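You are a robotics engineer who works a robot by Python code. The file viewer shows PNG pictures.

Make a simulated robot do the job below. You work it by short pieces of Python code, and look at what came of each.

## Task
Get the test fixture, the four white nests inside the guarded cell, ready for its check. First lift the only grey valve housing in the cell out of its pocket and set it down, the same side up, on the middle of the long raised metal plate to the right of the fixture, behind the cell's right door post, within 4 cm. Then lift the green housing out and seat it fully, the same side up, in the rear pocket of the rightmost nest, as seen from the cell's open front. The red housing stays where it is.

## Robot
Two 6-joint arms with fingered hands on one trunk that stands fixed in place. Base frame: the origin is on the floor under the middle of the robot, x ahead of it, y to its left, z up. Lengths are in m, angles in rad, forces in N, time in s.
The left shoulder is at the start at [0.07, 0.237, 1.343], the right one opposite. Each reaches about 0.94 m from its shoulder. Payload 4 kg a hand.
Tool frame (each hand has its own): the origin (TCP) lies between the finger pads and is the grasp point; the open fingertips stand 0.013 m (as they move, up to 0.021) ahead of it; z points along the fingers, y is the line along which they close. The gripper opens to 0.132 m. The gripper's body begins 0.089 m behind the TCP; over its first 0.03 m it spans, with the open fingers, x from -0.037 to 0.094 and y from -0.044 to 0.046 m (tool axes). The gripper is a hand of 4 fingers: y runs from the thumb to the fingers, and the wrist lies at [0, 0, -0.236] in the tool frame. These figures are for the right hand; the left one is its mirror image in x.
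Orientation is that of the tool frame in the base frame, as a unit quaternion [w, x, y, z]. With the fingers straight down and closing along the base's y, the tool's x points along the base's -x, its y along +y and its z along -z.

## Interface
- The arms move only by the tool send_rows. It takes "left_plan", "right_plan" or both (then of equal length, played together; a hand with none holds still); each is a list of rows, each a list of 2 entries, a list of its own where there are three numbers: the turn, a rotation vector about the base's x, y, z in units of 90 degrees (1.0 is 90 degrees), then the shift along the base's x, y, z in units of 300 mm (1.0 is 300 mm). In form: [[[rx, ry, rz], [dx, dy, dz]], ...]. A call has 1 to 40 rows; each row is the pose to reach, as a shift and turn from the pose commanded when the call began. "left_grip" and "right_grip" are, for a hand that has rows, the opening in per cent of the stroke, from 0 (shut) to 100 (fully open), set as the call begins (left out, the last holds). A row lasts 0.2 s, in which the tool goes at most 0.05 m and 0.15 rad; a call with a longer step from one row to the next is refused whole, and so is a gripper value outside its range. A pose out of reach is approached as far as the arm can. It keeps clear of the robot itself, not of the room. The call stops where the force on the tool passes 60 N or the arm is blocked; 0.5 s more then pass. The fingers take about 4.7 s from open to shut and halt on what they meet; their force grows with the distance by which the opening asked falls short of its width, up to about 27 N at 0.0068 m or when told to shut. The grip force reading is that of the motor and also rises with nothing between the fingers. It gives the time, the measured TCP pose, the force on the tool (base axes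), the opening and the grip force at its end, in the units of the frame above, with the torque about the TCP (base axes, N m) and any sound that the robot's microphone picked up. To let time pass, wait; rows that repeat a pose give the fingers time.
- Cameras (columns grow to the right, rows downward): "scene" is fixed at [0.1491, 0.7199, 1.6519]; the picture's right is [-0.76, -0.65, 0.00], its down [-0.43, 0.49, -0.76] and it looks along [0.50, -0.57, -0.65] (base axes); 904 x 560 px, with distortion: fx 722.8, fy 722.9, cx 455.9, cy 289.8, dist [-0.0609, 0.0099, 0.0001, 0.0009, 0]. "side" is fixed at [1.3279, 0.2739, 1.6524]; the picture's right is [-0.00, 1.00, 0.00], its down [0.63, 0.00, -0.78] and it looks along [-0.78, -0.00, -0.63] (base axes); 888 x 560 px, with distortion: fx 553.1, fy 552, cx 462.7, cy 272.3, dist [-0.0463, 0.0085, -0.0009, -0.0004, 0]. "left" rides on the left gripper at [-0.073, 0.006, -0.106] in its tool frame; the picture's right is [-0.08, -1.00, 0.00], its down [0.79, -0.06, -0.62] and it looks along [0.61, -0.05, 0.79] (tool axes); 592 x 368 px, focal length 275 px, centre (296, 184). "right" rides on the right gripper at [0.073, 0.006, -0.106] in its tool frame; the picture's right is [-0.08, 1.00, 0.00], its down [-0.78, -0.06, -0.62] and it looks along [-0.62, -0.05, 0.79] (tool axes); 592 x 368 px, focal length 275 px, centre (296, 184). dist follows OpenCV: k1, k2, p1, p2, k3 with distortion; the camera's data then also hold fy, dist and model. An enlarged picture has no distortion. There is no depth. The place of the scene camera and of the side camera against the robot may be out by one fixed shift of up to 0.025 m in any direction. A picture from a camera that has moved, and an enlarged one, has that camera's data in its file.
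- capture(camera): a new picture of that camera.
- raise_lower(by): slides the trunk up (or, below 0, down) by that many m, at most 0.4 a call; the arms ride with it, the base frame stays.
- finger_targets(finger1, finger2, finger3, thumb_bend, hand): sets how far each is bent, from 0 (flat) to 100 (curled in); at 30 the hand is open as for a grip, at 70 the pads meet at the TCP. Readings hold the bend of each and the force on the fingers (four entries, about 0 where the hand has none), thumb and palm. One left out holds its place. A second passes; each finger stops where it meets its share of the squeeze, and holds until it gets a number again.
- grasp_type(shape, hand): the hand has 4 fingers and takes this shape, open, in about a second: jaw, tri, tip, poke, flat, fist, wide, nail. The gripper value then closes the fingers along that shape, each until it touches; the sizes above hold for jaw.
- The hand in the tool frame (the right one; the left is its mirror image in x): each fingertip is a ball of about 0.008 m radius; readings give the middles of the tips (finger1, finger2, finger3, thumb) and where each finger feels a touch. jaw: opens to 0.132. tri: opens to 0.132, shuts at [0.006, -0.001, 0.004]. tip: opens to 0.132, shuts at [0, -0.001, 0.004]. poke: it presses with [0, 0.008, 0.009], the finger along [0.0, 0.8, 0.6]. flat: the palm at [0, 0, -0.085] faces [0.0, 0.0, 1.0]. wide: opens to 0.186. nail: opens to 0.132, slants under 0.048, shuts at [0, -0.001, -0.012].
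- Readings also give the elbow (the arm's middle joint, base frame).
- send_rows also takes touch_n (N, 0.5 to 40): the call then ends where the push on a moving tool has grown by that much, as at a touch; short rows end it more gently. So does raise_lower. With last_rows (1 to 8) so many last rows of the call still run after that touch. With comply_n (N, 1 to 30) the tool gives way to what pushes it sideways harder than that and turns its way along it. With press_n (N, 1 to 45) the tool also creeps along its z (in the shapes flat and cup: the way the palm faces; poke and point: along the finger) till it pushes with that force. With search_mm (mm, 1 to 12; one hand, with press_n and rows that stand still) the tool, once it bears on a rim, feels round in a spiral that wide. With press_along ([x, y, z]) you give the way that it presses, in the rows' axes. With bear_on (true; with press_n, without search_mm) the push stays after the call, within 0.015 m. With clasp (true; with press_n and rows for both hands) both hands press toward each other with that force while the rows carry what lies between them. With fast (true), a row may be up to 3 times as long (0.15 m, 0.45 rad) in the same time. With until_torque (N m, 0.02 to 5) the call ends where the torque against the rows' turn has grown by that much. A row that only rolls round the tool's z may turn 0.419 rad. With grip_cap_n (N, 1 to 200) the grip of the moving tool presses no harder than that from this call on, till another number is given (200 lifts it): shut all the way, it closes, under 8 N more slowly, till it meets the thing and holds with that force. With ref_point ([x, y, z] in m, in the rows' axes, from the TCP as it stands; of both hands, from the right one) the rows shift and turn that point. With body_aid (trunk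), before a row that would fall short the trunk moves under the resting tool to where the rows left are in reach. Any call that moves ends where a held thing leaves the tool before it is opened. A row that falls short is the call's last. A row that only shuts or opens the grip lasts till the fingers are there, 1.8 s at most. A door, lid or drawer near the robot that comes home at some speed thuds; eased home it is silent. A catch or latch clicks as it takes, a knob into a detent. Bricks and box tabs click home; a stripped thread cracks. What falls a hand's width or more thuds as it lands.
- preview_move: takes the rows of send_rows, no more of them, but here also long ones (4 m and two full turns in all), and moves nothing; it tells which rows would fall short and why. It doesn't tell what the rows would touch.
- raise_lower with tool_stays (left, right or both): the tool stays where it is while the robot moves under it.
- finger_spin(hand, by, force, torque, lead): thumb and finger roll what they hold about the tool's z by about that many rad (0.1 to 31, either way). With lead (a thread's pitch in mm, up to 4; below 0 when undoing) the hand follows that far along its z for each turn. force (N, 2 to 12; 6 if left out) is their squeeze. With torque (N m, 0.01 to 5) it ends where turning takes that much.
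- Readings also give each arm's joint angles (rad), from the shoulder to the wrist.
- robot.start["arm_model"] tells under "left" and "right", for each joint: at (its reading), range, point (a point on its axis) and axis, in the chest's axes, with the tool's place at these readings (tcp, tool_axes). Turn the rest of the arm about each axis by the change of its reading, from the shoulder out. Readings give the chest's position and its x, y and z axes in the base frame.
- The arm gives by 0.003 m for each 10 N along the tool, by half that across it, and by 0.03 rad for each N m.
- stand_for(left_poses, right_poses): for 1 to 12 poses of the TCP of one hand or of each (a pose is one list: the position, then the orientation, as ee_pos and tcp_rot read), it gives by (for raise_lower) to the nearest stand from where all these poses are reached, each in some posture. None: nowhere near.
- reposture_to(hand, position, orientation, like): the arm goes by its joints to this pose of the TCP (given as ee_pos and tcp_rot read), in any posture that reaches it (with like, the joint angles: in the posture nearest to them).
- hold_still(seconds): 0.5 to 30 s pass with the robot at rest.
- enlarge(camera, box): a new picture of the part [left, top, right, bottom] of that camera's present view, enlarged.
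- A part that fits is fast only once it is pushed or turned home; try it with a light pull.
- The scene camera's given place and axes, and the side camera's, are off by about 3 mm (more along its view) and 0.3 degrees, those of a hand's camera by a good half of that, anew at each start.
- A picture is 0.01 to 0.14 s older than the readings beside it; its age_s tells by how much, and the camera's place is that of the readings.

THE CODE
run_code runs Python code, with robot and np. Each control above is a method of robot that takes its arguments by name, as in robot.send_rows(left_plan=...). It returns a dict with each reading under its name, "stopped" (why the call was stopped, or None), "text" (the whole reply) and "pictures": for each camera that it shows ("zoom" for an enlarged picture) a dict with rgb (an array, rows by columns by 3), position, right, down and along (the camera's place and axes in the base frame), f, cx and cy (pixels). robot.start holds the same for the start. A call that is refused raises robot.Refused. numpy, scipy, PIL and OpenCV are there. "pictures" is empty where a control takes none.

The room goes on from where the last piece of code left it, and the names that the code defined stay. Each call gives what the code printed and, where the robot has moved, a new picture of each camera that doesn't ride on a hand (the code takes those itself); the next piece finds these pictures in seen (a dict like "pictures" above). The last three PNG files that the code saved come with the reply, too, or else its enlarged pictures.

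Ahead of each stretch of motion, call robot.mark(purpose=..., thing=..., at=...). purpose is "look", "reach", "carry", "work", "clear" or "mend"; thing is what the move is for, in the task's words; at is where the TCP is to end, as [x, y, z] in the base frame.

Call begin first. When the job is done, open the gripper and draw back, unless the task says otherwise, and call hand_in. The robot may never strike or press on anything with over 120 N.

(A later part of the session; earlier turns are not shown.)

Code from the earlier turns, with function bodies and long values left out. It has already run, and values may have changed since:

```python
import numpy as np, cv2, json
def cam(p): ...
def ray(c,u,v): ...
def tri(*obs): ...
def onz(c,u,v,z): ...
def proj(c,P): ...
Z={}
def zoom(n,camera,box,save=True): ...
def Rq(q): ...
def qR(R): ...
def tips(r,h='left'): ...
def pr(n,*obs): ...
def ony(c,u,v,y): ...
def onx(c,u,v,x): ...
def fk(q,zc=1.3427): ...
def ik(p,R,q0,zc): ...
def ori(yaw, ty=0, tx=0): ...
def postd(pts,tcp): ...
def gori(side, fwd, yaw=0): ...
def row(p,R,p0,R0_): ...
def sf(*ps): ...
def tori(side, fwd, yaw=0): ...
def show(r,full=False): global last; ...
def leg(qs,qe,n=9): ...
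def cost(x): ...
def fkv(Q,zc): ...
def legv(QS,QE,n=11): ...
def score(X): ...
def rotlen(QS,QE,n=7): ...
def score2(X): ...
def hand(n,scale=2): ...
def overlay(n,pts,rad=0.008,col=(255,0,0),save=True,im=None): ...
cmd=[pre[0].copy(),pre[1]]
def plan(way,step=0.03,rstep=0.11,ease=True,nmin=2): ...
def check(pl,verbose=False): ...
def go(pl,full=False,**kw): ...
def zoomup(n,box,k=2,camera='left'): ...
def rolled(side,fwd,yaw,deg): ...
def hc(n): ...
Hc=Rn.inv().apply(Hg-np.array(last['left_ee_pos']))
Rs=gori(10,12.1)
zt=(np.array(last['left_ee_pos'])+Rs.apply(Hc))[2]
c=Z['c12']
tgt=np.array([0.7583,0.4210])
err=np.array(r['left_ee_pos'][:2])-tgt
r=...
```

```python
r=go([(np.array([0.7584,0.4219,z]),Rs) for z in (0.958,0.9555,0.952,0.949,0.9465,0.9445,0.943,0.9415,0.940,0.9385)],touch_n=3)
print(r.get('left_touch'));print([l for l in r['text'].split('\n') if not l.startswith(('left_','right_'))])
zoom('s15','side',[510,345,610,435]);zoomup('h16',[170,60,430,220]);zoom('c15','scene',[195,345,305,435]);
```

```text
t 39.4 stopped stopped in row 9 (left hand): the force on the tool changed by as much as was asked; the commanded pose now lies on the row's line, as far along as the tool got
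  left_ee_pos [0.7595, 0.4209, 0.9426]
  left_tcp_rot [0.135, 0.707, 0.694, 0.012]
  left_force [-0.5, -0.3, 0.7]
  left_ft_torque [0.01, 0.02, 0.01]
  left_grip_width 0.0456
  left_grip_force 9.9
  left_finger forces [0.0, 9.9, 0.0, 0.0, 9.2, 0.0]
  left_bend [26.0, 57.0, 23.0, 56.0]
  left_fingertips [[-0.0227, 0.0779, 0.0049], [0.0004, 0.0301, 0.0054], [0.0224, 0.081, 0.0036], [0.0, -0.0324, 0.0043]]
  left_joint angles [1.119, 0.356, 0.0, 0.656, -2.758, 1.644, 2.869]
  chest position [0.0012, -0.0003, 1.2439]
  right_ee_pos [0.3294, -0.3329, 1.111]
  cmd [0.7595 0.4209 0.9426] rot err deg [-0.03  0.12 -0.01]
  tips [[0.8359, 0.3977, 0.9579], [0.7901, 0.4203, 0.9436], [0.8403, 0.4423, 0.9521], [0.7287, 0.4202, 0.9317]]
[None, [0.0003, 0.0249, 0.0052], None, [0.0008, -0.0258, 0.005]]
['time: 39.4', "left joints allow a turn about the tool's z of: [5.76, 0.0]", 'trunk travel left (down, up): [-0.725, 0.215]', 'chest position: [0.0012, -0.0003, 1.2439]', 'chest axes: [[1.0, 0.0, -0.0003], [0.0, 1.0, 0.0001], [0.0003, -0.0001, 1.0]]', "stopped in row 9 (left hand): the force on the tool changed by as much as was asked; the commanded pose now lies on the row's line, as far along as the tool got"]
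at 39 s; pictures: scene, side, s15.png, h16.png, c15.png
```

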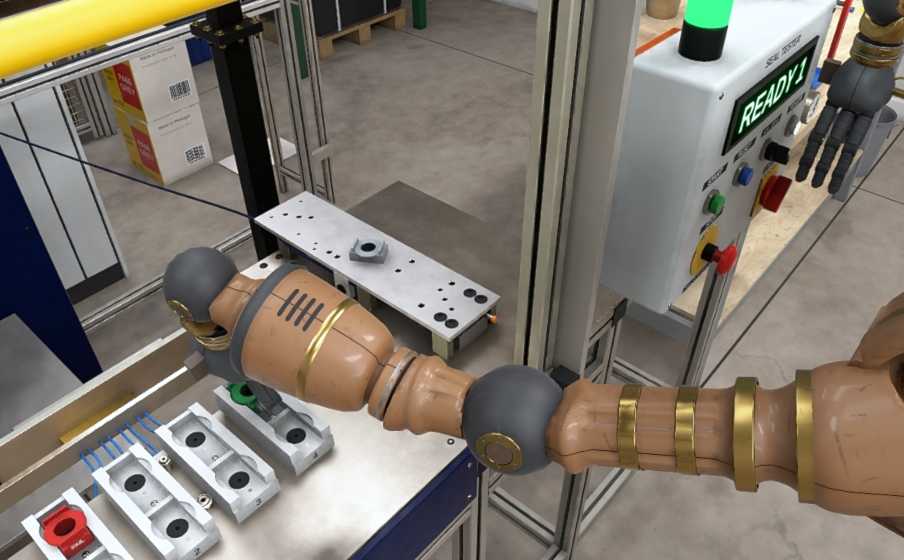

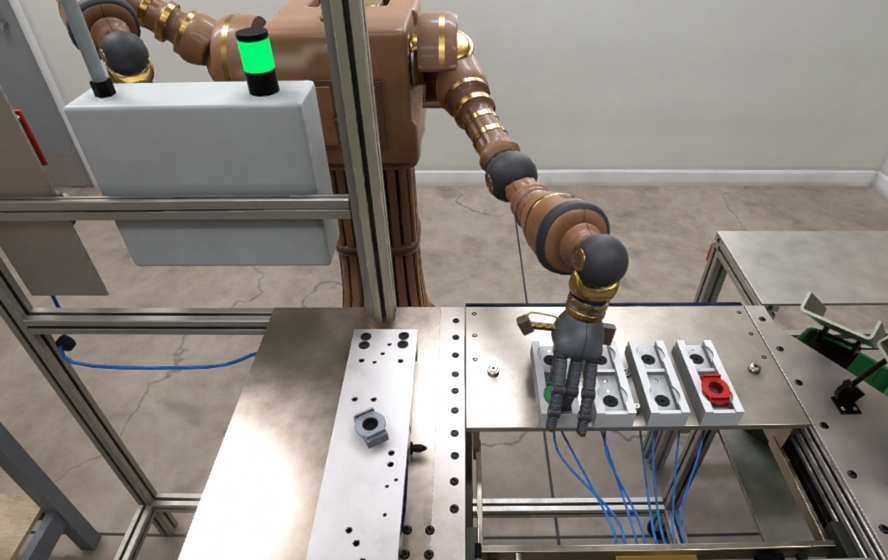

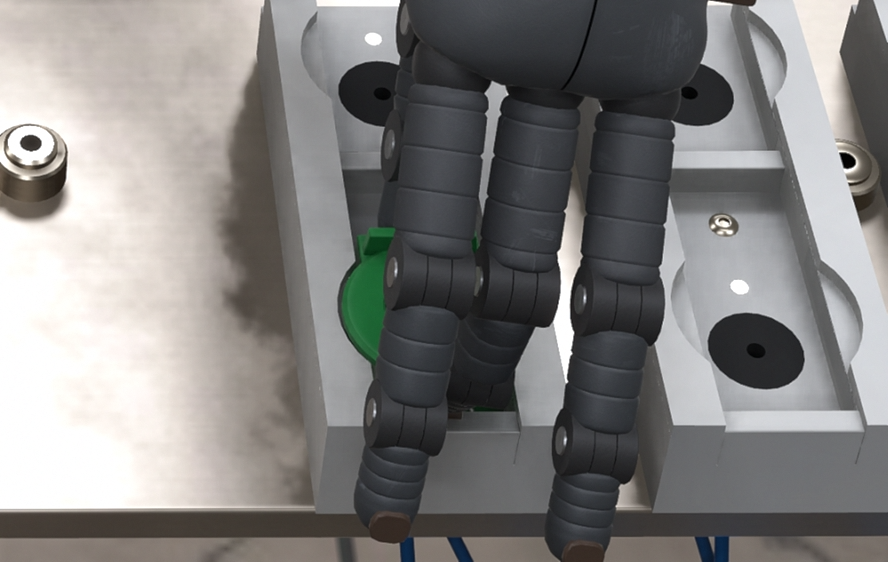

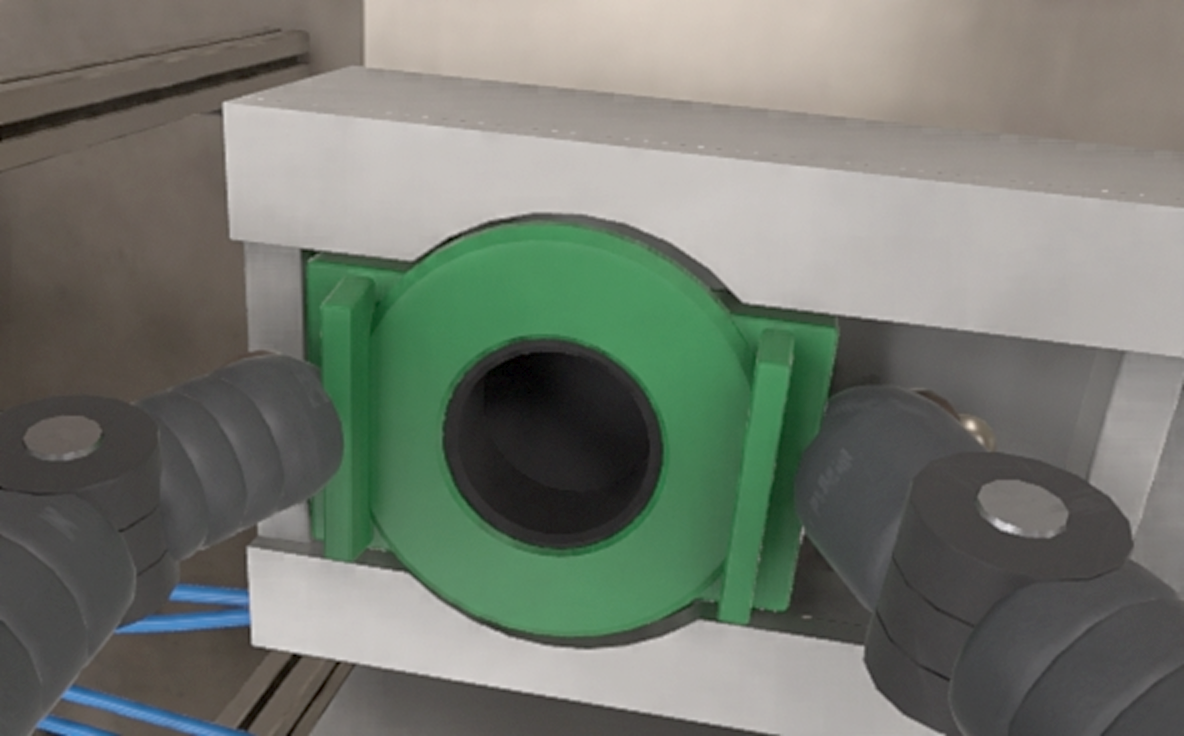

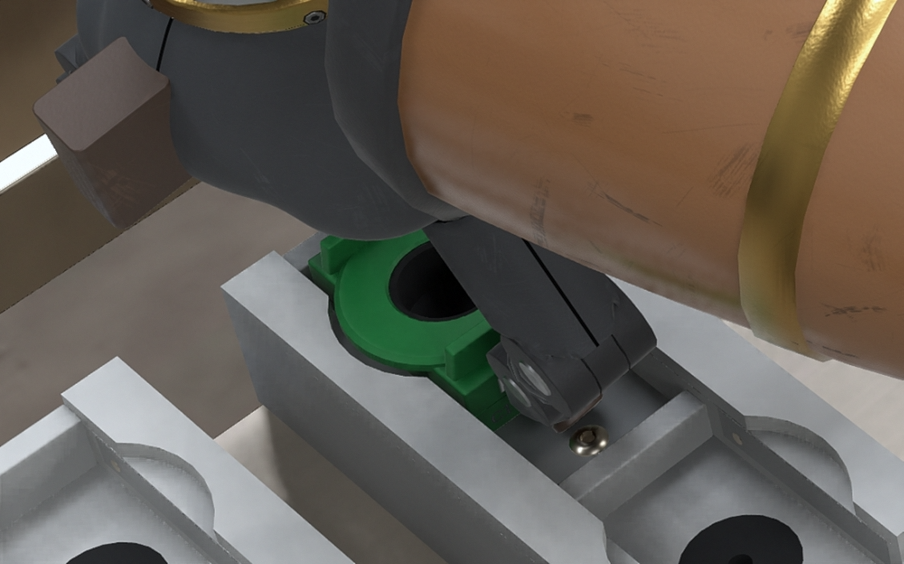

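```python
cmd[0]=np.array([0.7584,0.4219,0.9426])
robot.mark(purpose='clear',thing='green housing',at=[0.757,0.4219,0.98])
p_=cmd[0].copy()
r=go([(p_,Rs)],left_grip=42);print(r.get('left_touch'))
zoomup('h17',[170,60,430,220]);zoom('c16','scene',[195,345,305,435]);
```

```text
t 40.4 stopped None
  left_ee_pos [0.7591, 0.4213, 0.9428]
  left_tcp_rot [0.135, 0.707, 0.694, 0.012]
  left_force [-0.5, 0.2, 1.8]
  left_ft_torque [-0.01, 0.0, -0.01]
  left_grip_width 0.0546
  left_grip_force 0.1
  left_finger forces [0.0, 0.0, 0.0, 0.0, 1.2, 0.1]
  left_bend [26.0, 54.0, 23.0, 53.0]
  left_fingertips [[-0.0227, 0.0779, 0.0049], [0.0013, 0.0348, 0.0048], [0.0224, 0.081, 0.0036], [0.0004, -0.037, 0.0032]]
  left_joint angles [1.121, 0.356, 0.0, 0.654, -2.758, 1.644, 2.869]
  chest position [0.001, -0.0003, 1.2439]
  right_ee_pos [0.3294, -0.3328, 1.1111]
  cmd [0.7584 0.4219 0.9426] rot err deg [-0.03  0.12 -0.01]
  tips [[0.8355, 0.3981, 0.9581], [0.7942, 0.4217, 0.9452], [0.8399, 0.4427, 0.9523], [0.7236, 0.4211, 0.932]]
[None, None, None, [0.0058, -0.0419, 0.0144]]
at 40 s; pictures: scene, side, h17.png, c16.png
```

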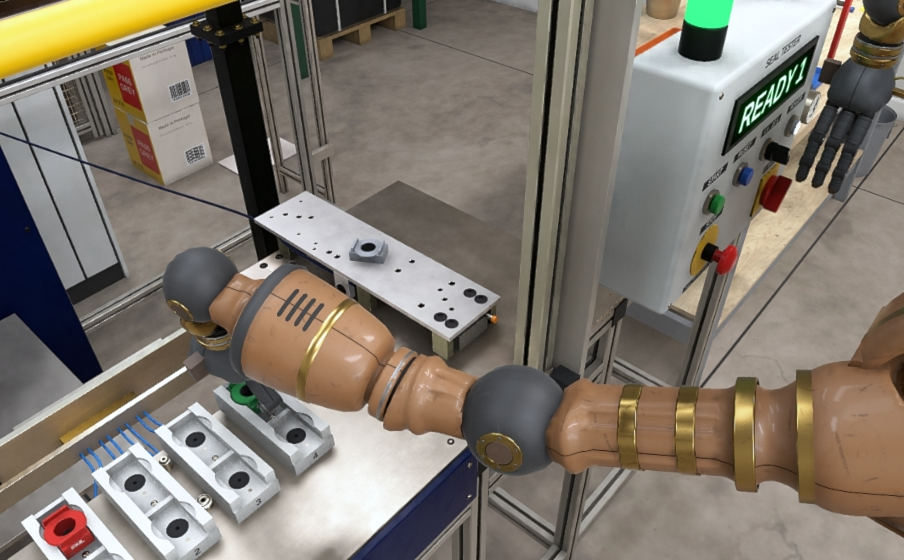

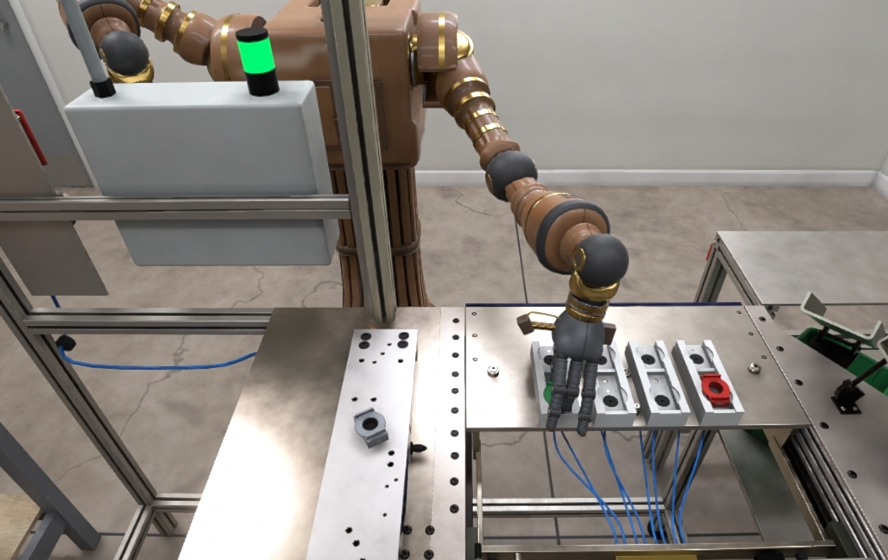

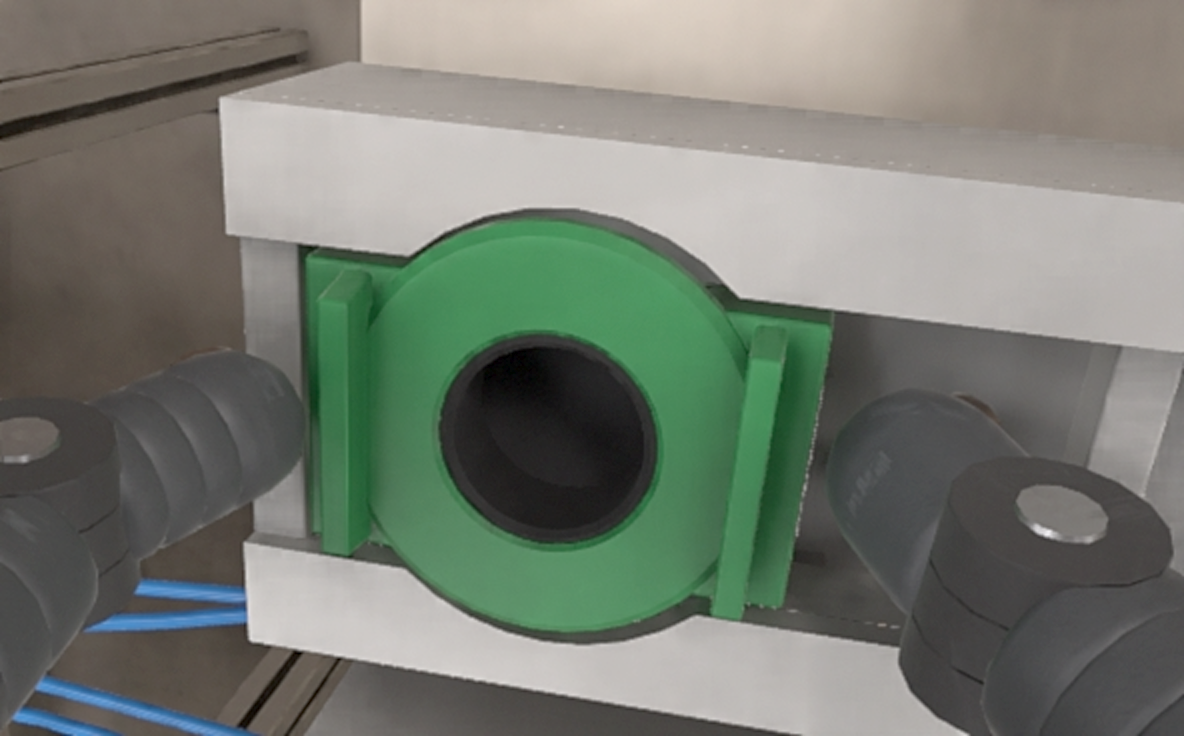

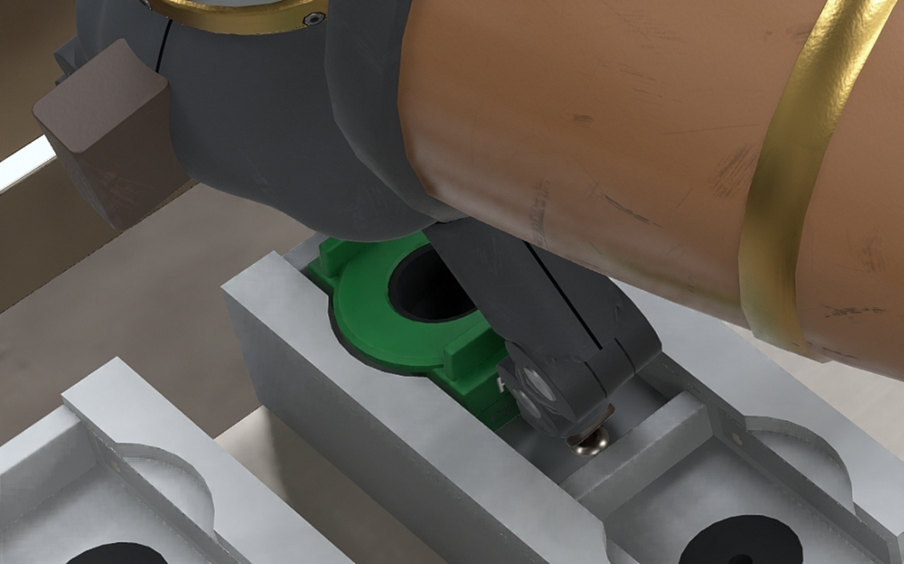

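```python
end=np.array([0.58,0.385,1.06]);Re=gori(12,26,-15)
robot.mark(purpose='clear',thing='green housing',at=end.tolist())
p_=cmd[0].copy()
r=go([(p_+[0,0,d],Rs) for d in (0.004,0.012,0.023,0.034,0.04)])
pl=plan([([0.70,0.41,1.02],gori(11,16,-5)),(end,Re)],step=0.025)
if not r['stopped'] and check(pl):
    r=go(pl,left_grip=100)
zoom('f1','side',[520,360,600,435]);zoom('f2','scene',[205,355,305,435]);zoom('f3','side',[330,320,770,460]);
```

```text
t 42.1 stopped None
  left_ee_pos [0.7607, 0.4218, 0.9835]
  left_tcp_rot [0.136, 0.707, 0.694, 0.012]
  left_force [-0.6, 0.1, -0.2]
  left_ft_torque [-0.02, 0.0, 0.02]
  left_grip_width 0.0557
  left_grip_force 0.0
  left_finger forces [0.1, 0.0, 0.0, 0.0, 0.1, 0.0]
  left_bend [1.0, 53.0, 5.0, 53.0]
  left_fingertips [[-0.0236, 0.1023, -0.0126], [0.0013, 0.0348, 0.0048], [0.0225, 0.098, -0.0089], [0.0006, -0.0381, 0.0032]]
  left_joint angles [1.169, 0.36, 0.0, 0.679, -2.766, 1.714, 2.883]
  chest position [0.0011, 0.0001, 1.2438]
  right_ee_pos [0.3297, -0.3326, 1.1113]
  cmd [0.7584 0.4219 0.9826] rot err deg [-0.11  0.04 -0.02]
  tips [[0.8573, 0.4008, 1.0211], [0.7958, 0.4222, 0.9859], [0.8555, 0.4455, 1.0087], [0.7241, 0.4218, 0.9724]]
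rows 9 ik err 0.0375 post [0.241 0.241 0.263] joint margin 0.0
left hand would fall short: row 6, 7, 8, 9 (row 6: joint 5, 6 at its end (1 is at the shoulder); short by 0.027 m and 0.052 rad; another posture of the arm reaches the last pose; with body_aid the robot looks for a place from which the rows are in reach)
left fingertips at the last pose, as now bent (base frame): [[0.656, 0.344, 1.12], [0.612, 0.375, 1.072], [0.67, 0.386, 1.106], [0.548, 0.393, 1.041]]
at 42 s; pictures: scene, side, f1.png, f2.png, f3.png
```

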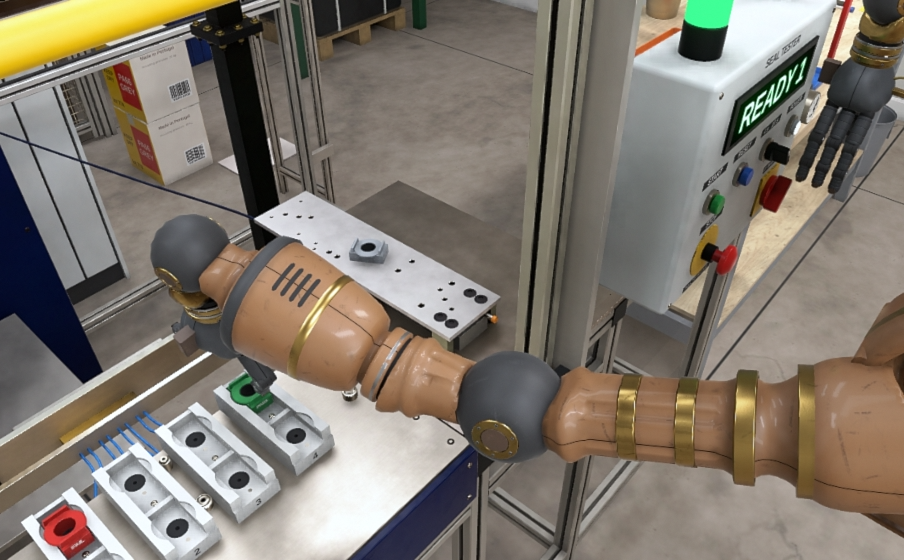

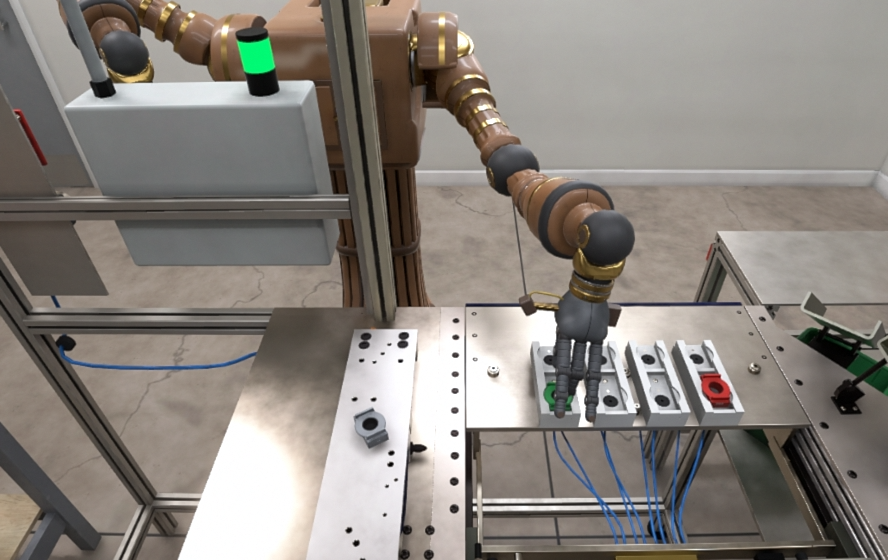

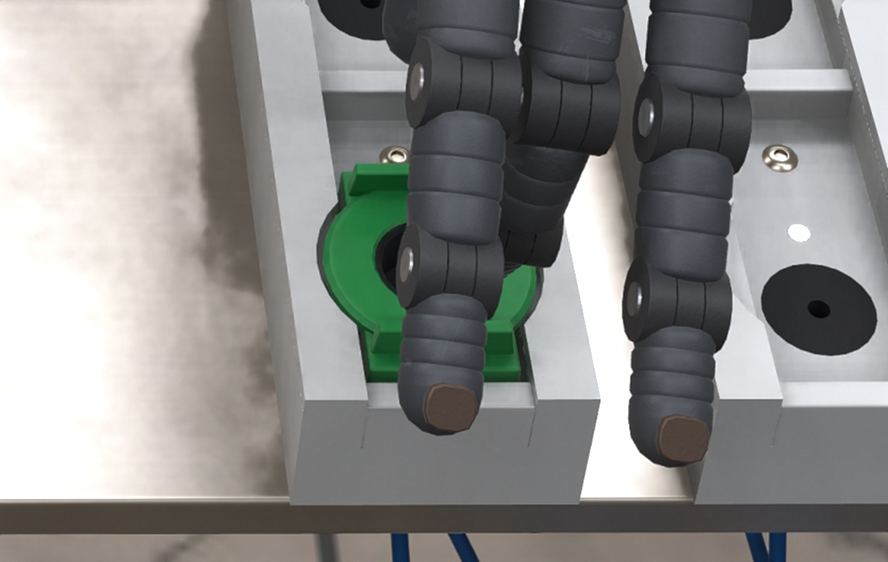

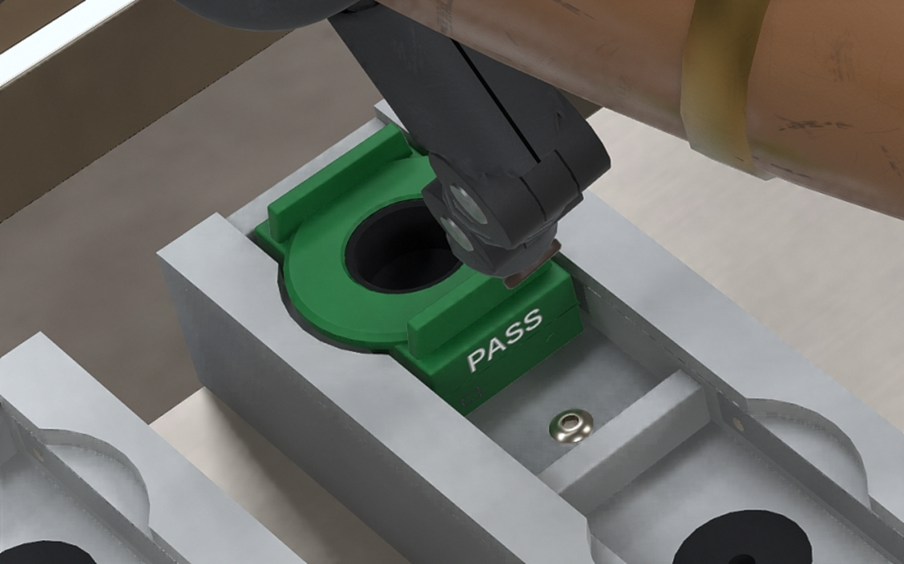

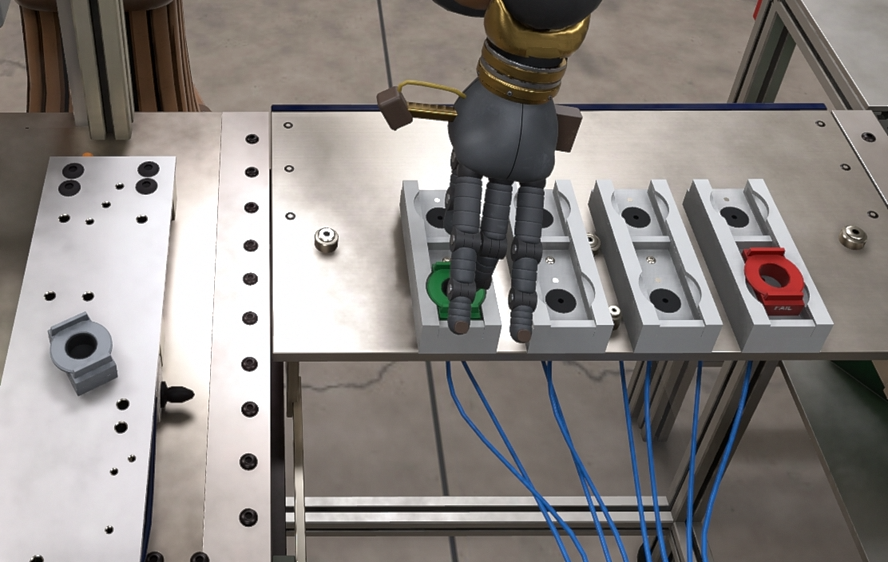

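```python
end=np.array([0.55,0.395,1.05]);Re=rolled(18,26,0,-135)
pl=plan([([0.70,0.413,1.018],rolled(13,17,0,-167)),(end,Re)],step=0.025)
if check(pl,True):
    robot.mark(purpose='clear',thing='green housing',at=end.tolist())
    r=go(pl,left_grip=100)
zoom('f1','side',[520,360,600,435]);zoom('f2','scene',[205,355,305,435]);zoom('f3','side',[680,355,760,430]);
```

```text
[0.748 0.42  0.99 ] [ 1.1   0.38  0.    0.83 -2.72  1.77  2.88] 0.0
[0.728 0.417 1.004] [ 1.    0.42  0.    1.03 -2.63  1.85  2.85] 0.0
[0.706 0.414 1.016] [ 0.93  0.46  0.    1.19 -2.53  1.89  2.83] 0.0
[0.684 0.411 1.024] [ 0.85  0.51  0.    1.34 -2.44  1.91  2.81] 0.0
[0.661 0.408 1.031] [ 0.78  0.57  0.    1.47 -2.34  1.92  2.79] 0.0
[0.637 0.405 1.038] [ 0.71  0.64  0.    1.59 -2.23  1.9   2.77] 0.0
[0.613 0.402 1.043] [ 0.63  0.72  0.    1.7  -2.12  1.86  2.75] 0.0
[0.588 0.399 1.047] [ 0.54  0.83  0.    1.8  -1.99  1.78  2.74] 0.0
[0.563 0.396 1.05 ] [ 0.43  0.98  0.    1.9  -1.85  1.65  2.71] 0.0
[0.55  0.395 1.05 ] [ 0.35  1.08  0.    1.94 -1.77  1.55  2.69] 0.0
rows 10 ik err 0.0 post [0.242 0.242 0.255] joint margin 0.087
every row is in reach
left fingertips at the last pose, as now bent (base frame): [[0.583, 0.315, 1.11], [0.571, 0.37, 1.064], [0.616, 0.347, 1.11], [0.531, 0.42, 1.029]]
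t 45.2 stopped None
  left_ee_pos [0.5531, 0.397, 1.0536]
  left_tcp_rot [0.226, 0.902, 0.338, 0.146]
  left_force [0.6, -0.6, -0.9]
  left_ft_torque [-0.01, -0.01, 0.02]
  left_grip_width 0.1308
  left_grip_force 0.0
  left_finger forces [0.1, 0.1, 0.0, 0.0, 0.0, 0.1]
  left_bend [1.0, 30.0, 2.0, 30.0]
  left_fingertips [[-0.0236, 0.1023, -0.0126], [-0.0005, 0.0734, 0.0053], [0.0232, 0.1016, -0.0097], [-0.0001, -0.0756, 0.003]]
  left_joint angles [0.372, 1.073, 0.0, 1.936, -1.77, 1.564, 2.695]
  chest position [0.0012, -0.0002, 1.2439]
  right_ee_pos [0.3298, -0.3323, 1.1109]
  cmd [0.55  0.395 1.05 ] rot err deg [-0.1   0.14  0.23]
  tips [[0.5863, 0.3165, 1.1136], [0.5948, 0.3459, 1.0862], [0.6212, 0.3477, 1.1159], [0.5132, 0.4466, 1.0127]]
at 45 s; pictures: scene, side, f1.png, f2.png, f3.png
```

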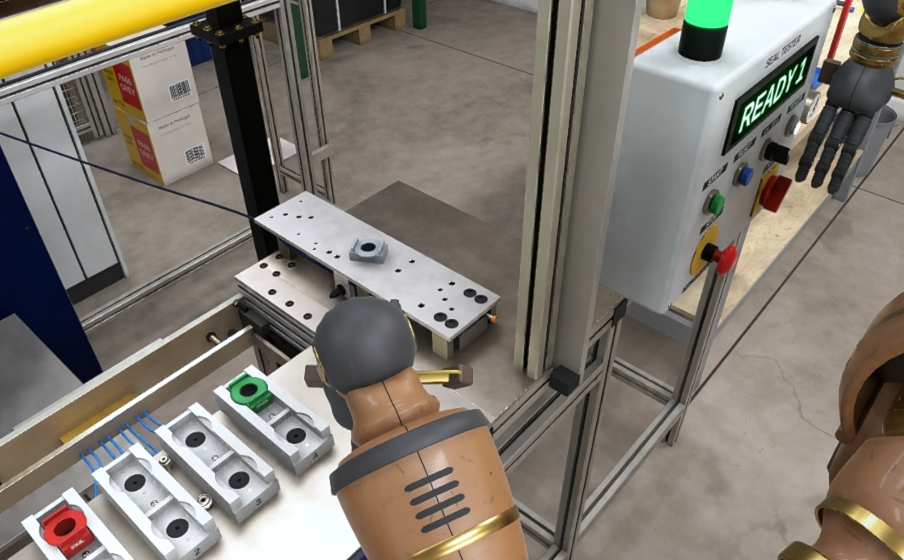

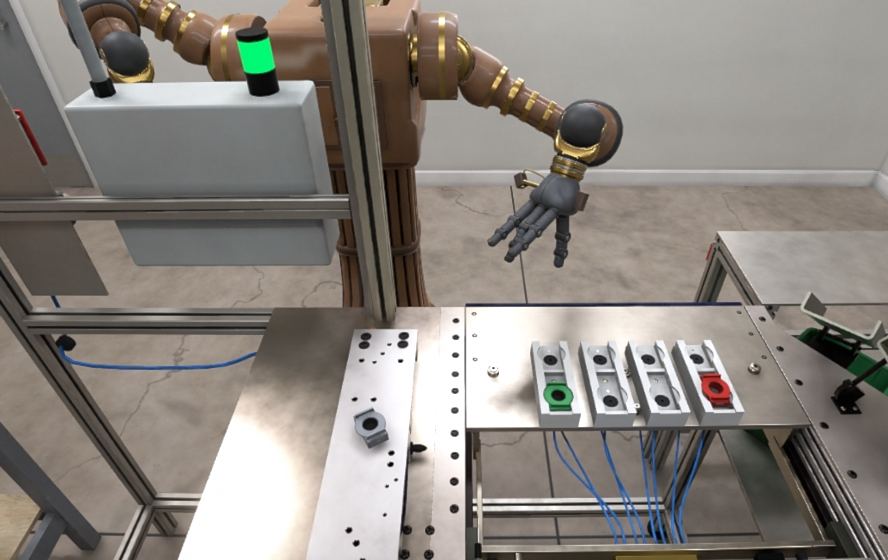

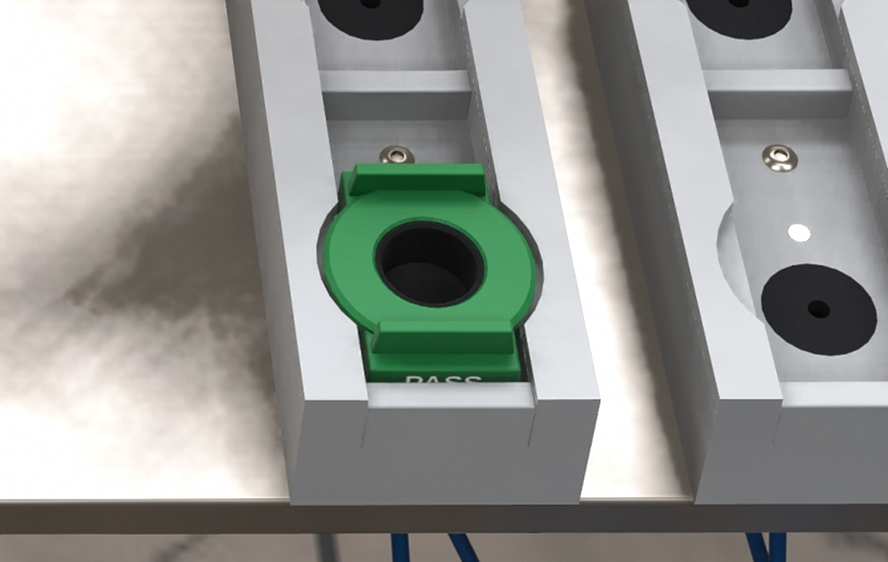

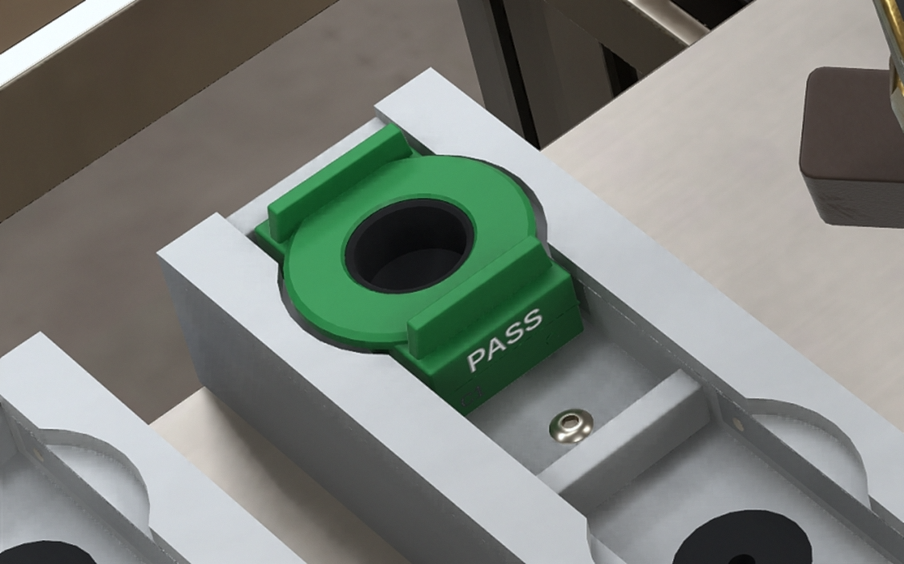

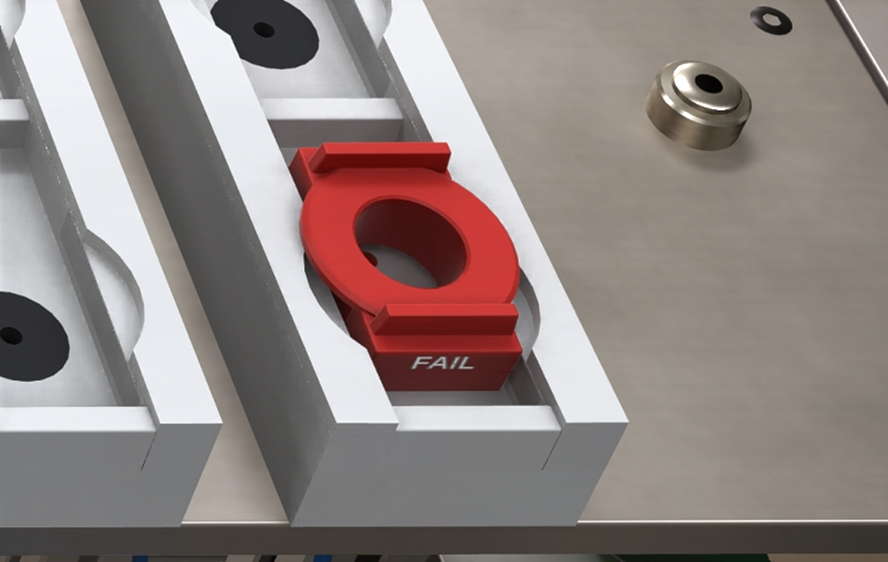

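```python
a,b=Z['f1'],Z['f2']
pr('green centre',(a,430,264),(b,409,245))
pr('front rib -y',(a,357,164),(b,536,238));pr('front rib +y',(a,483,164),(b,414,329))
pr('rear rib -y',(a,380,332),(b,393,123));pr('rear rib +y',(a,513,332),(b,268,206))
print('pad [0.7625 0.425 0.926]')
g=pr('grey',(seen['side'],370,423),(seen['scene'],368,247));print(np.linalg.norm(g[:2]-[0.8395,0.1322]))
```

```text
green centre                       [0.7637 0.4247 0.9434] 0.0018
front rib -y                       [0.7415 0.411  0.95  ] 0.0017
front rib +y                       [0.7412 0.4389 0.9495] 0.0016
rear rib -y                        [0.7861 0.4104 0.9492] 0.0019
rear rib +y                        [0.7864 0.4385 0.9494] 0.0018
pad [0.7625 0.425 0.926]
grey                               [0.8375 0.1349 0.9726] 0.0023
0.0033687346796853115
at 45 s; pictures: none, as the robot has not moved
```

Request:
hand_in()

```text
Handed in.
```

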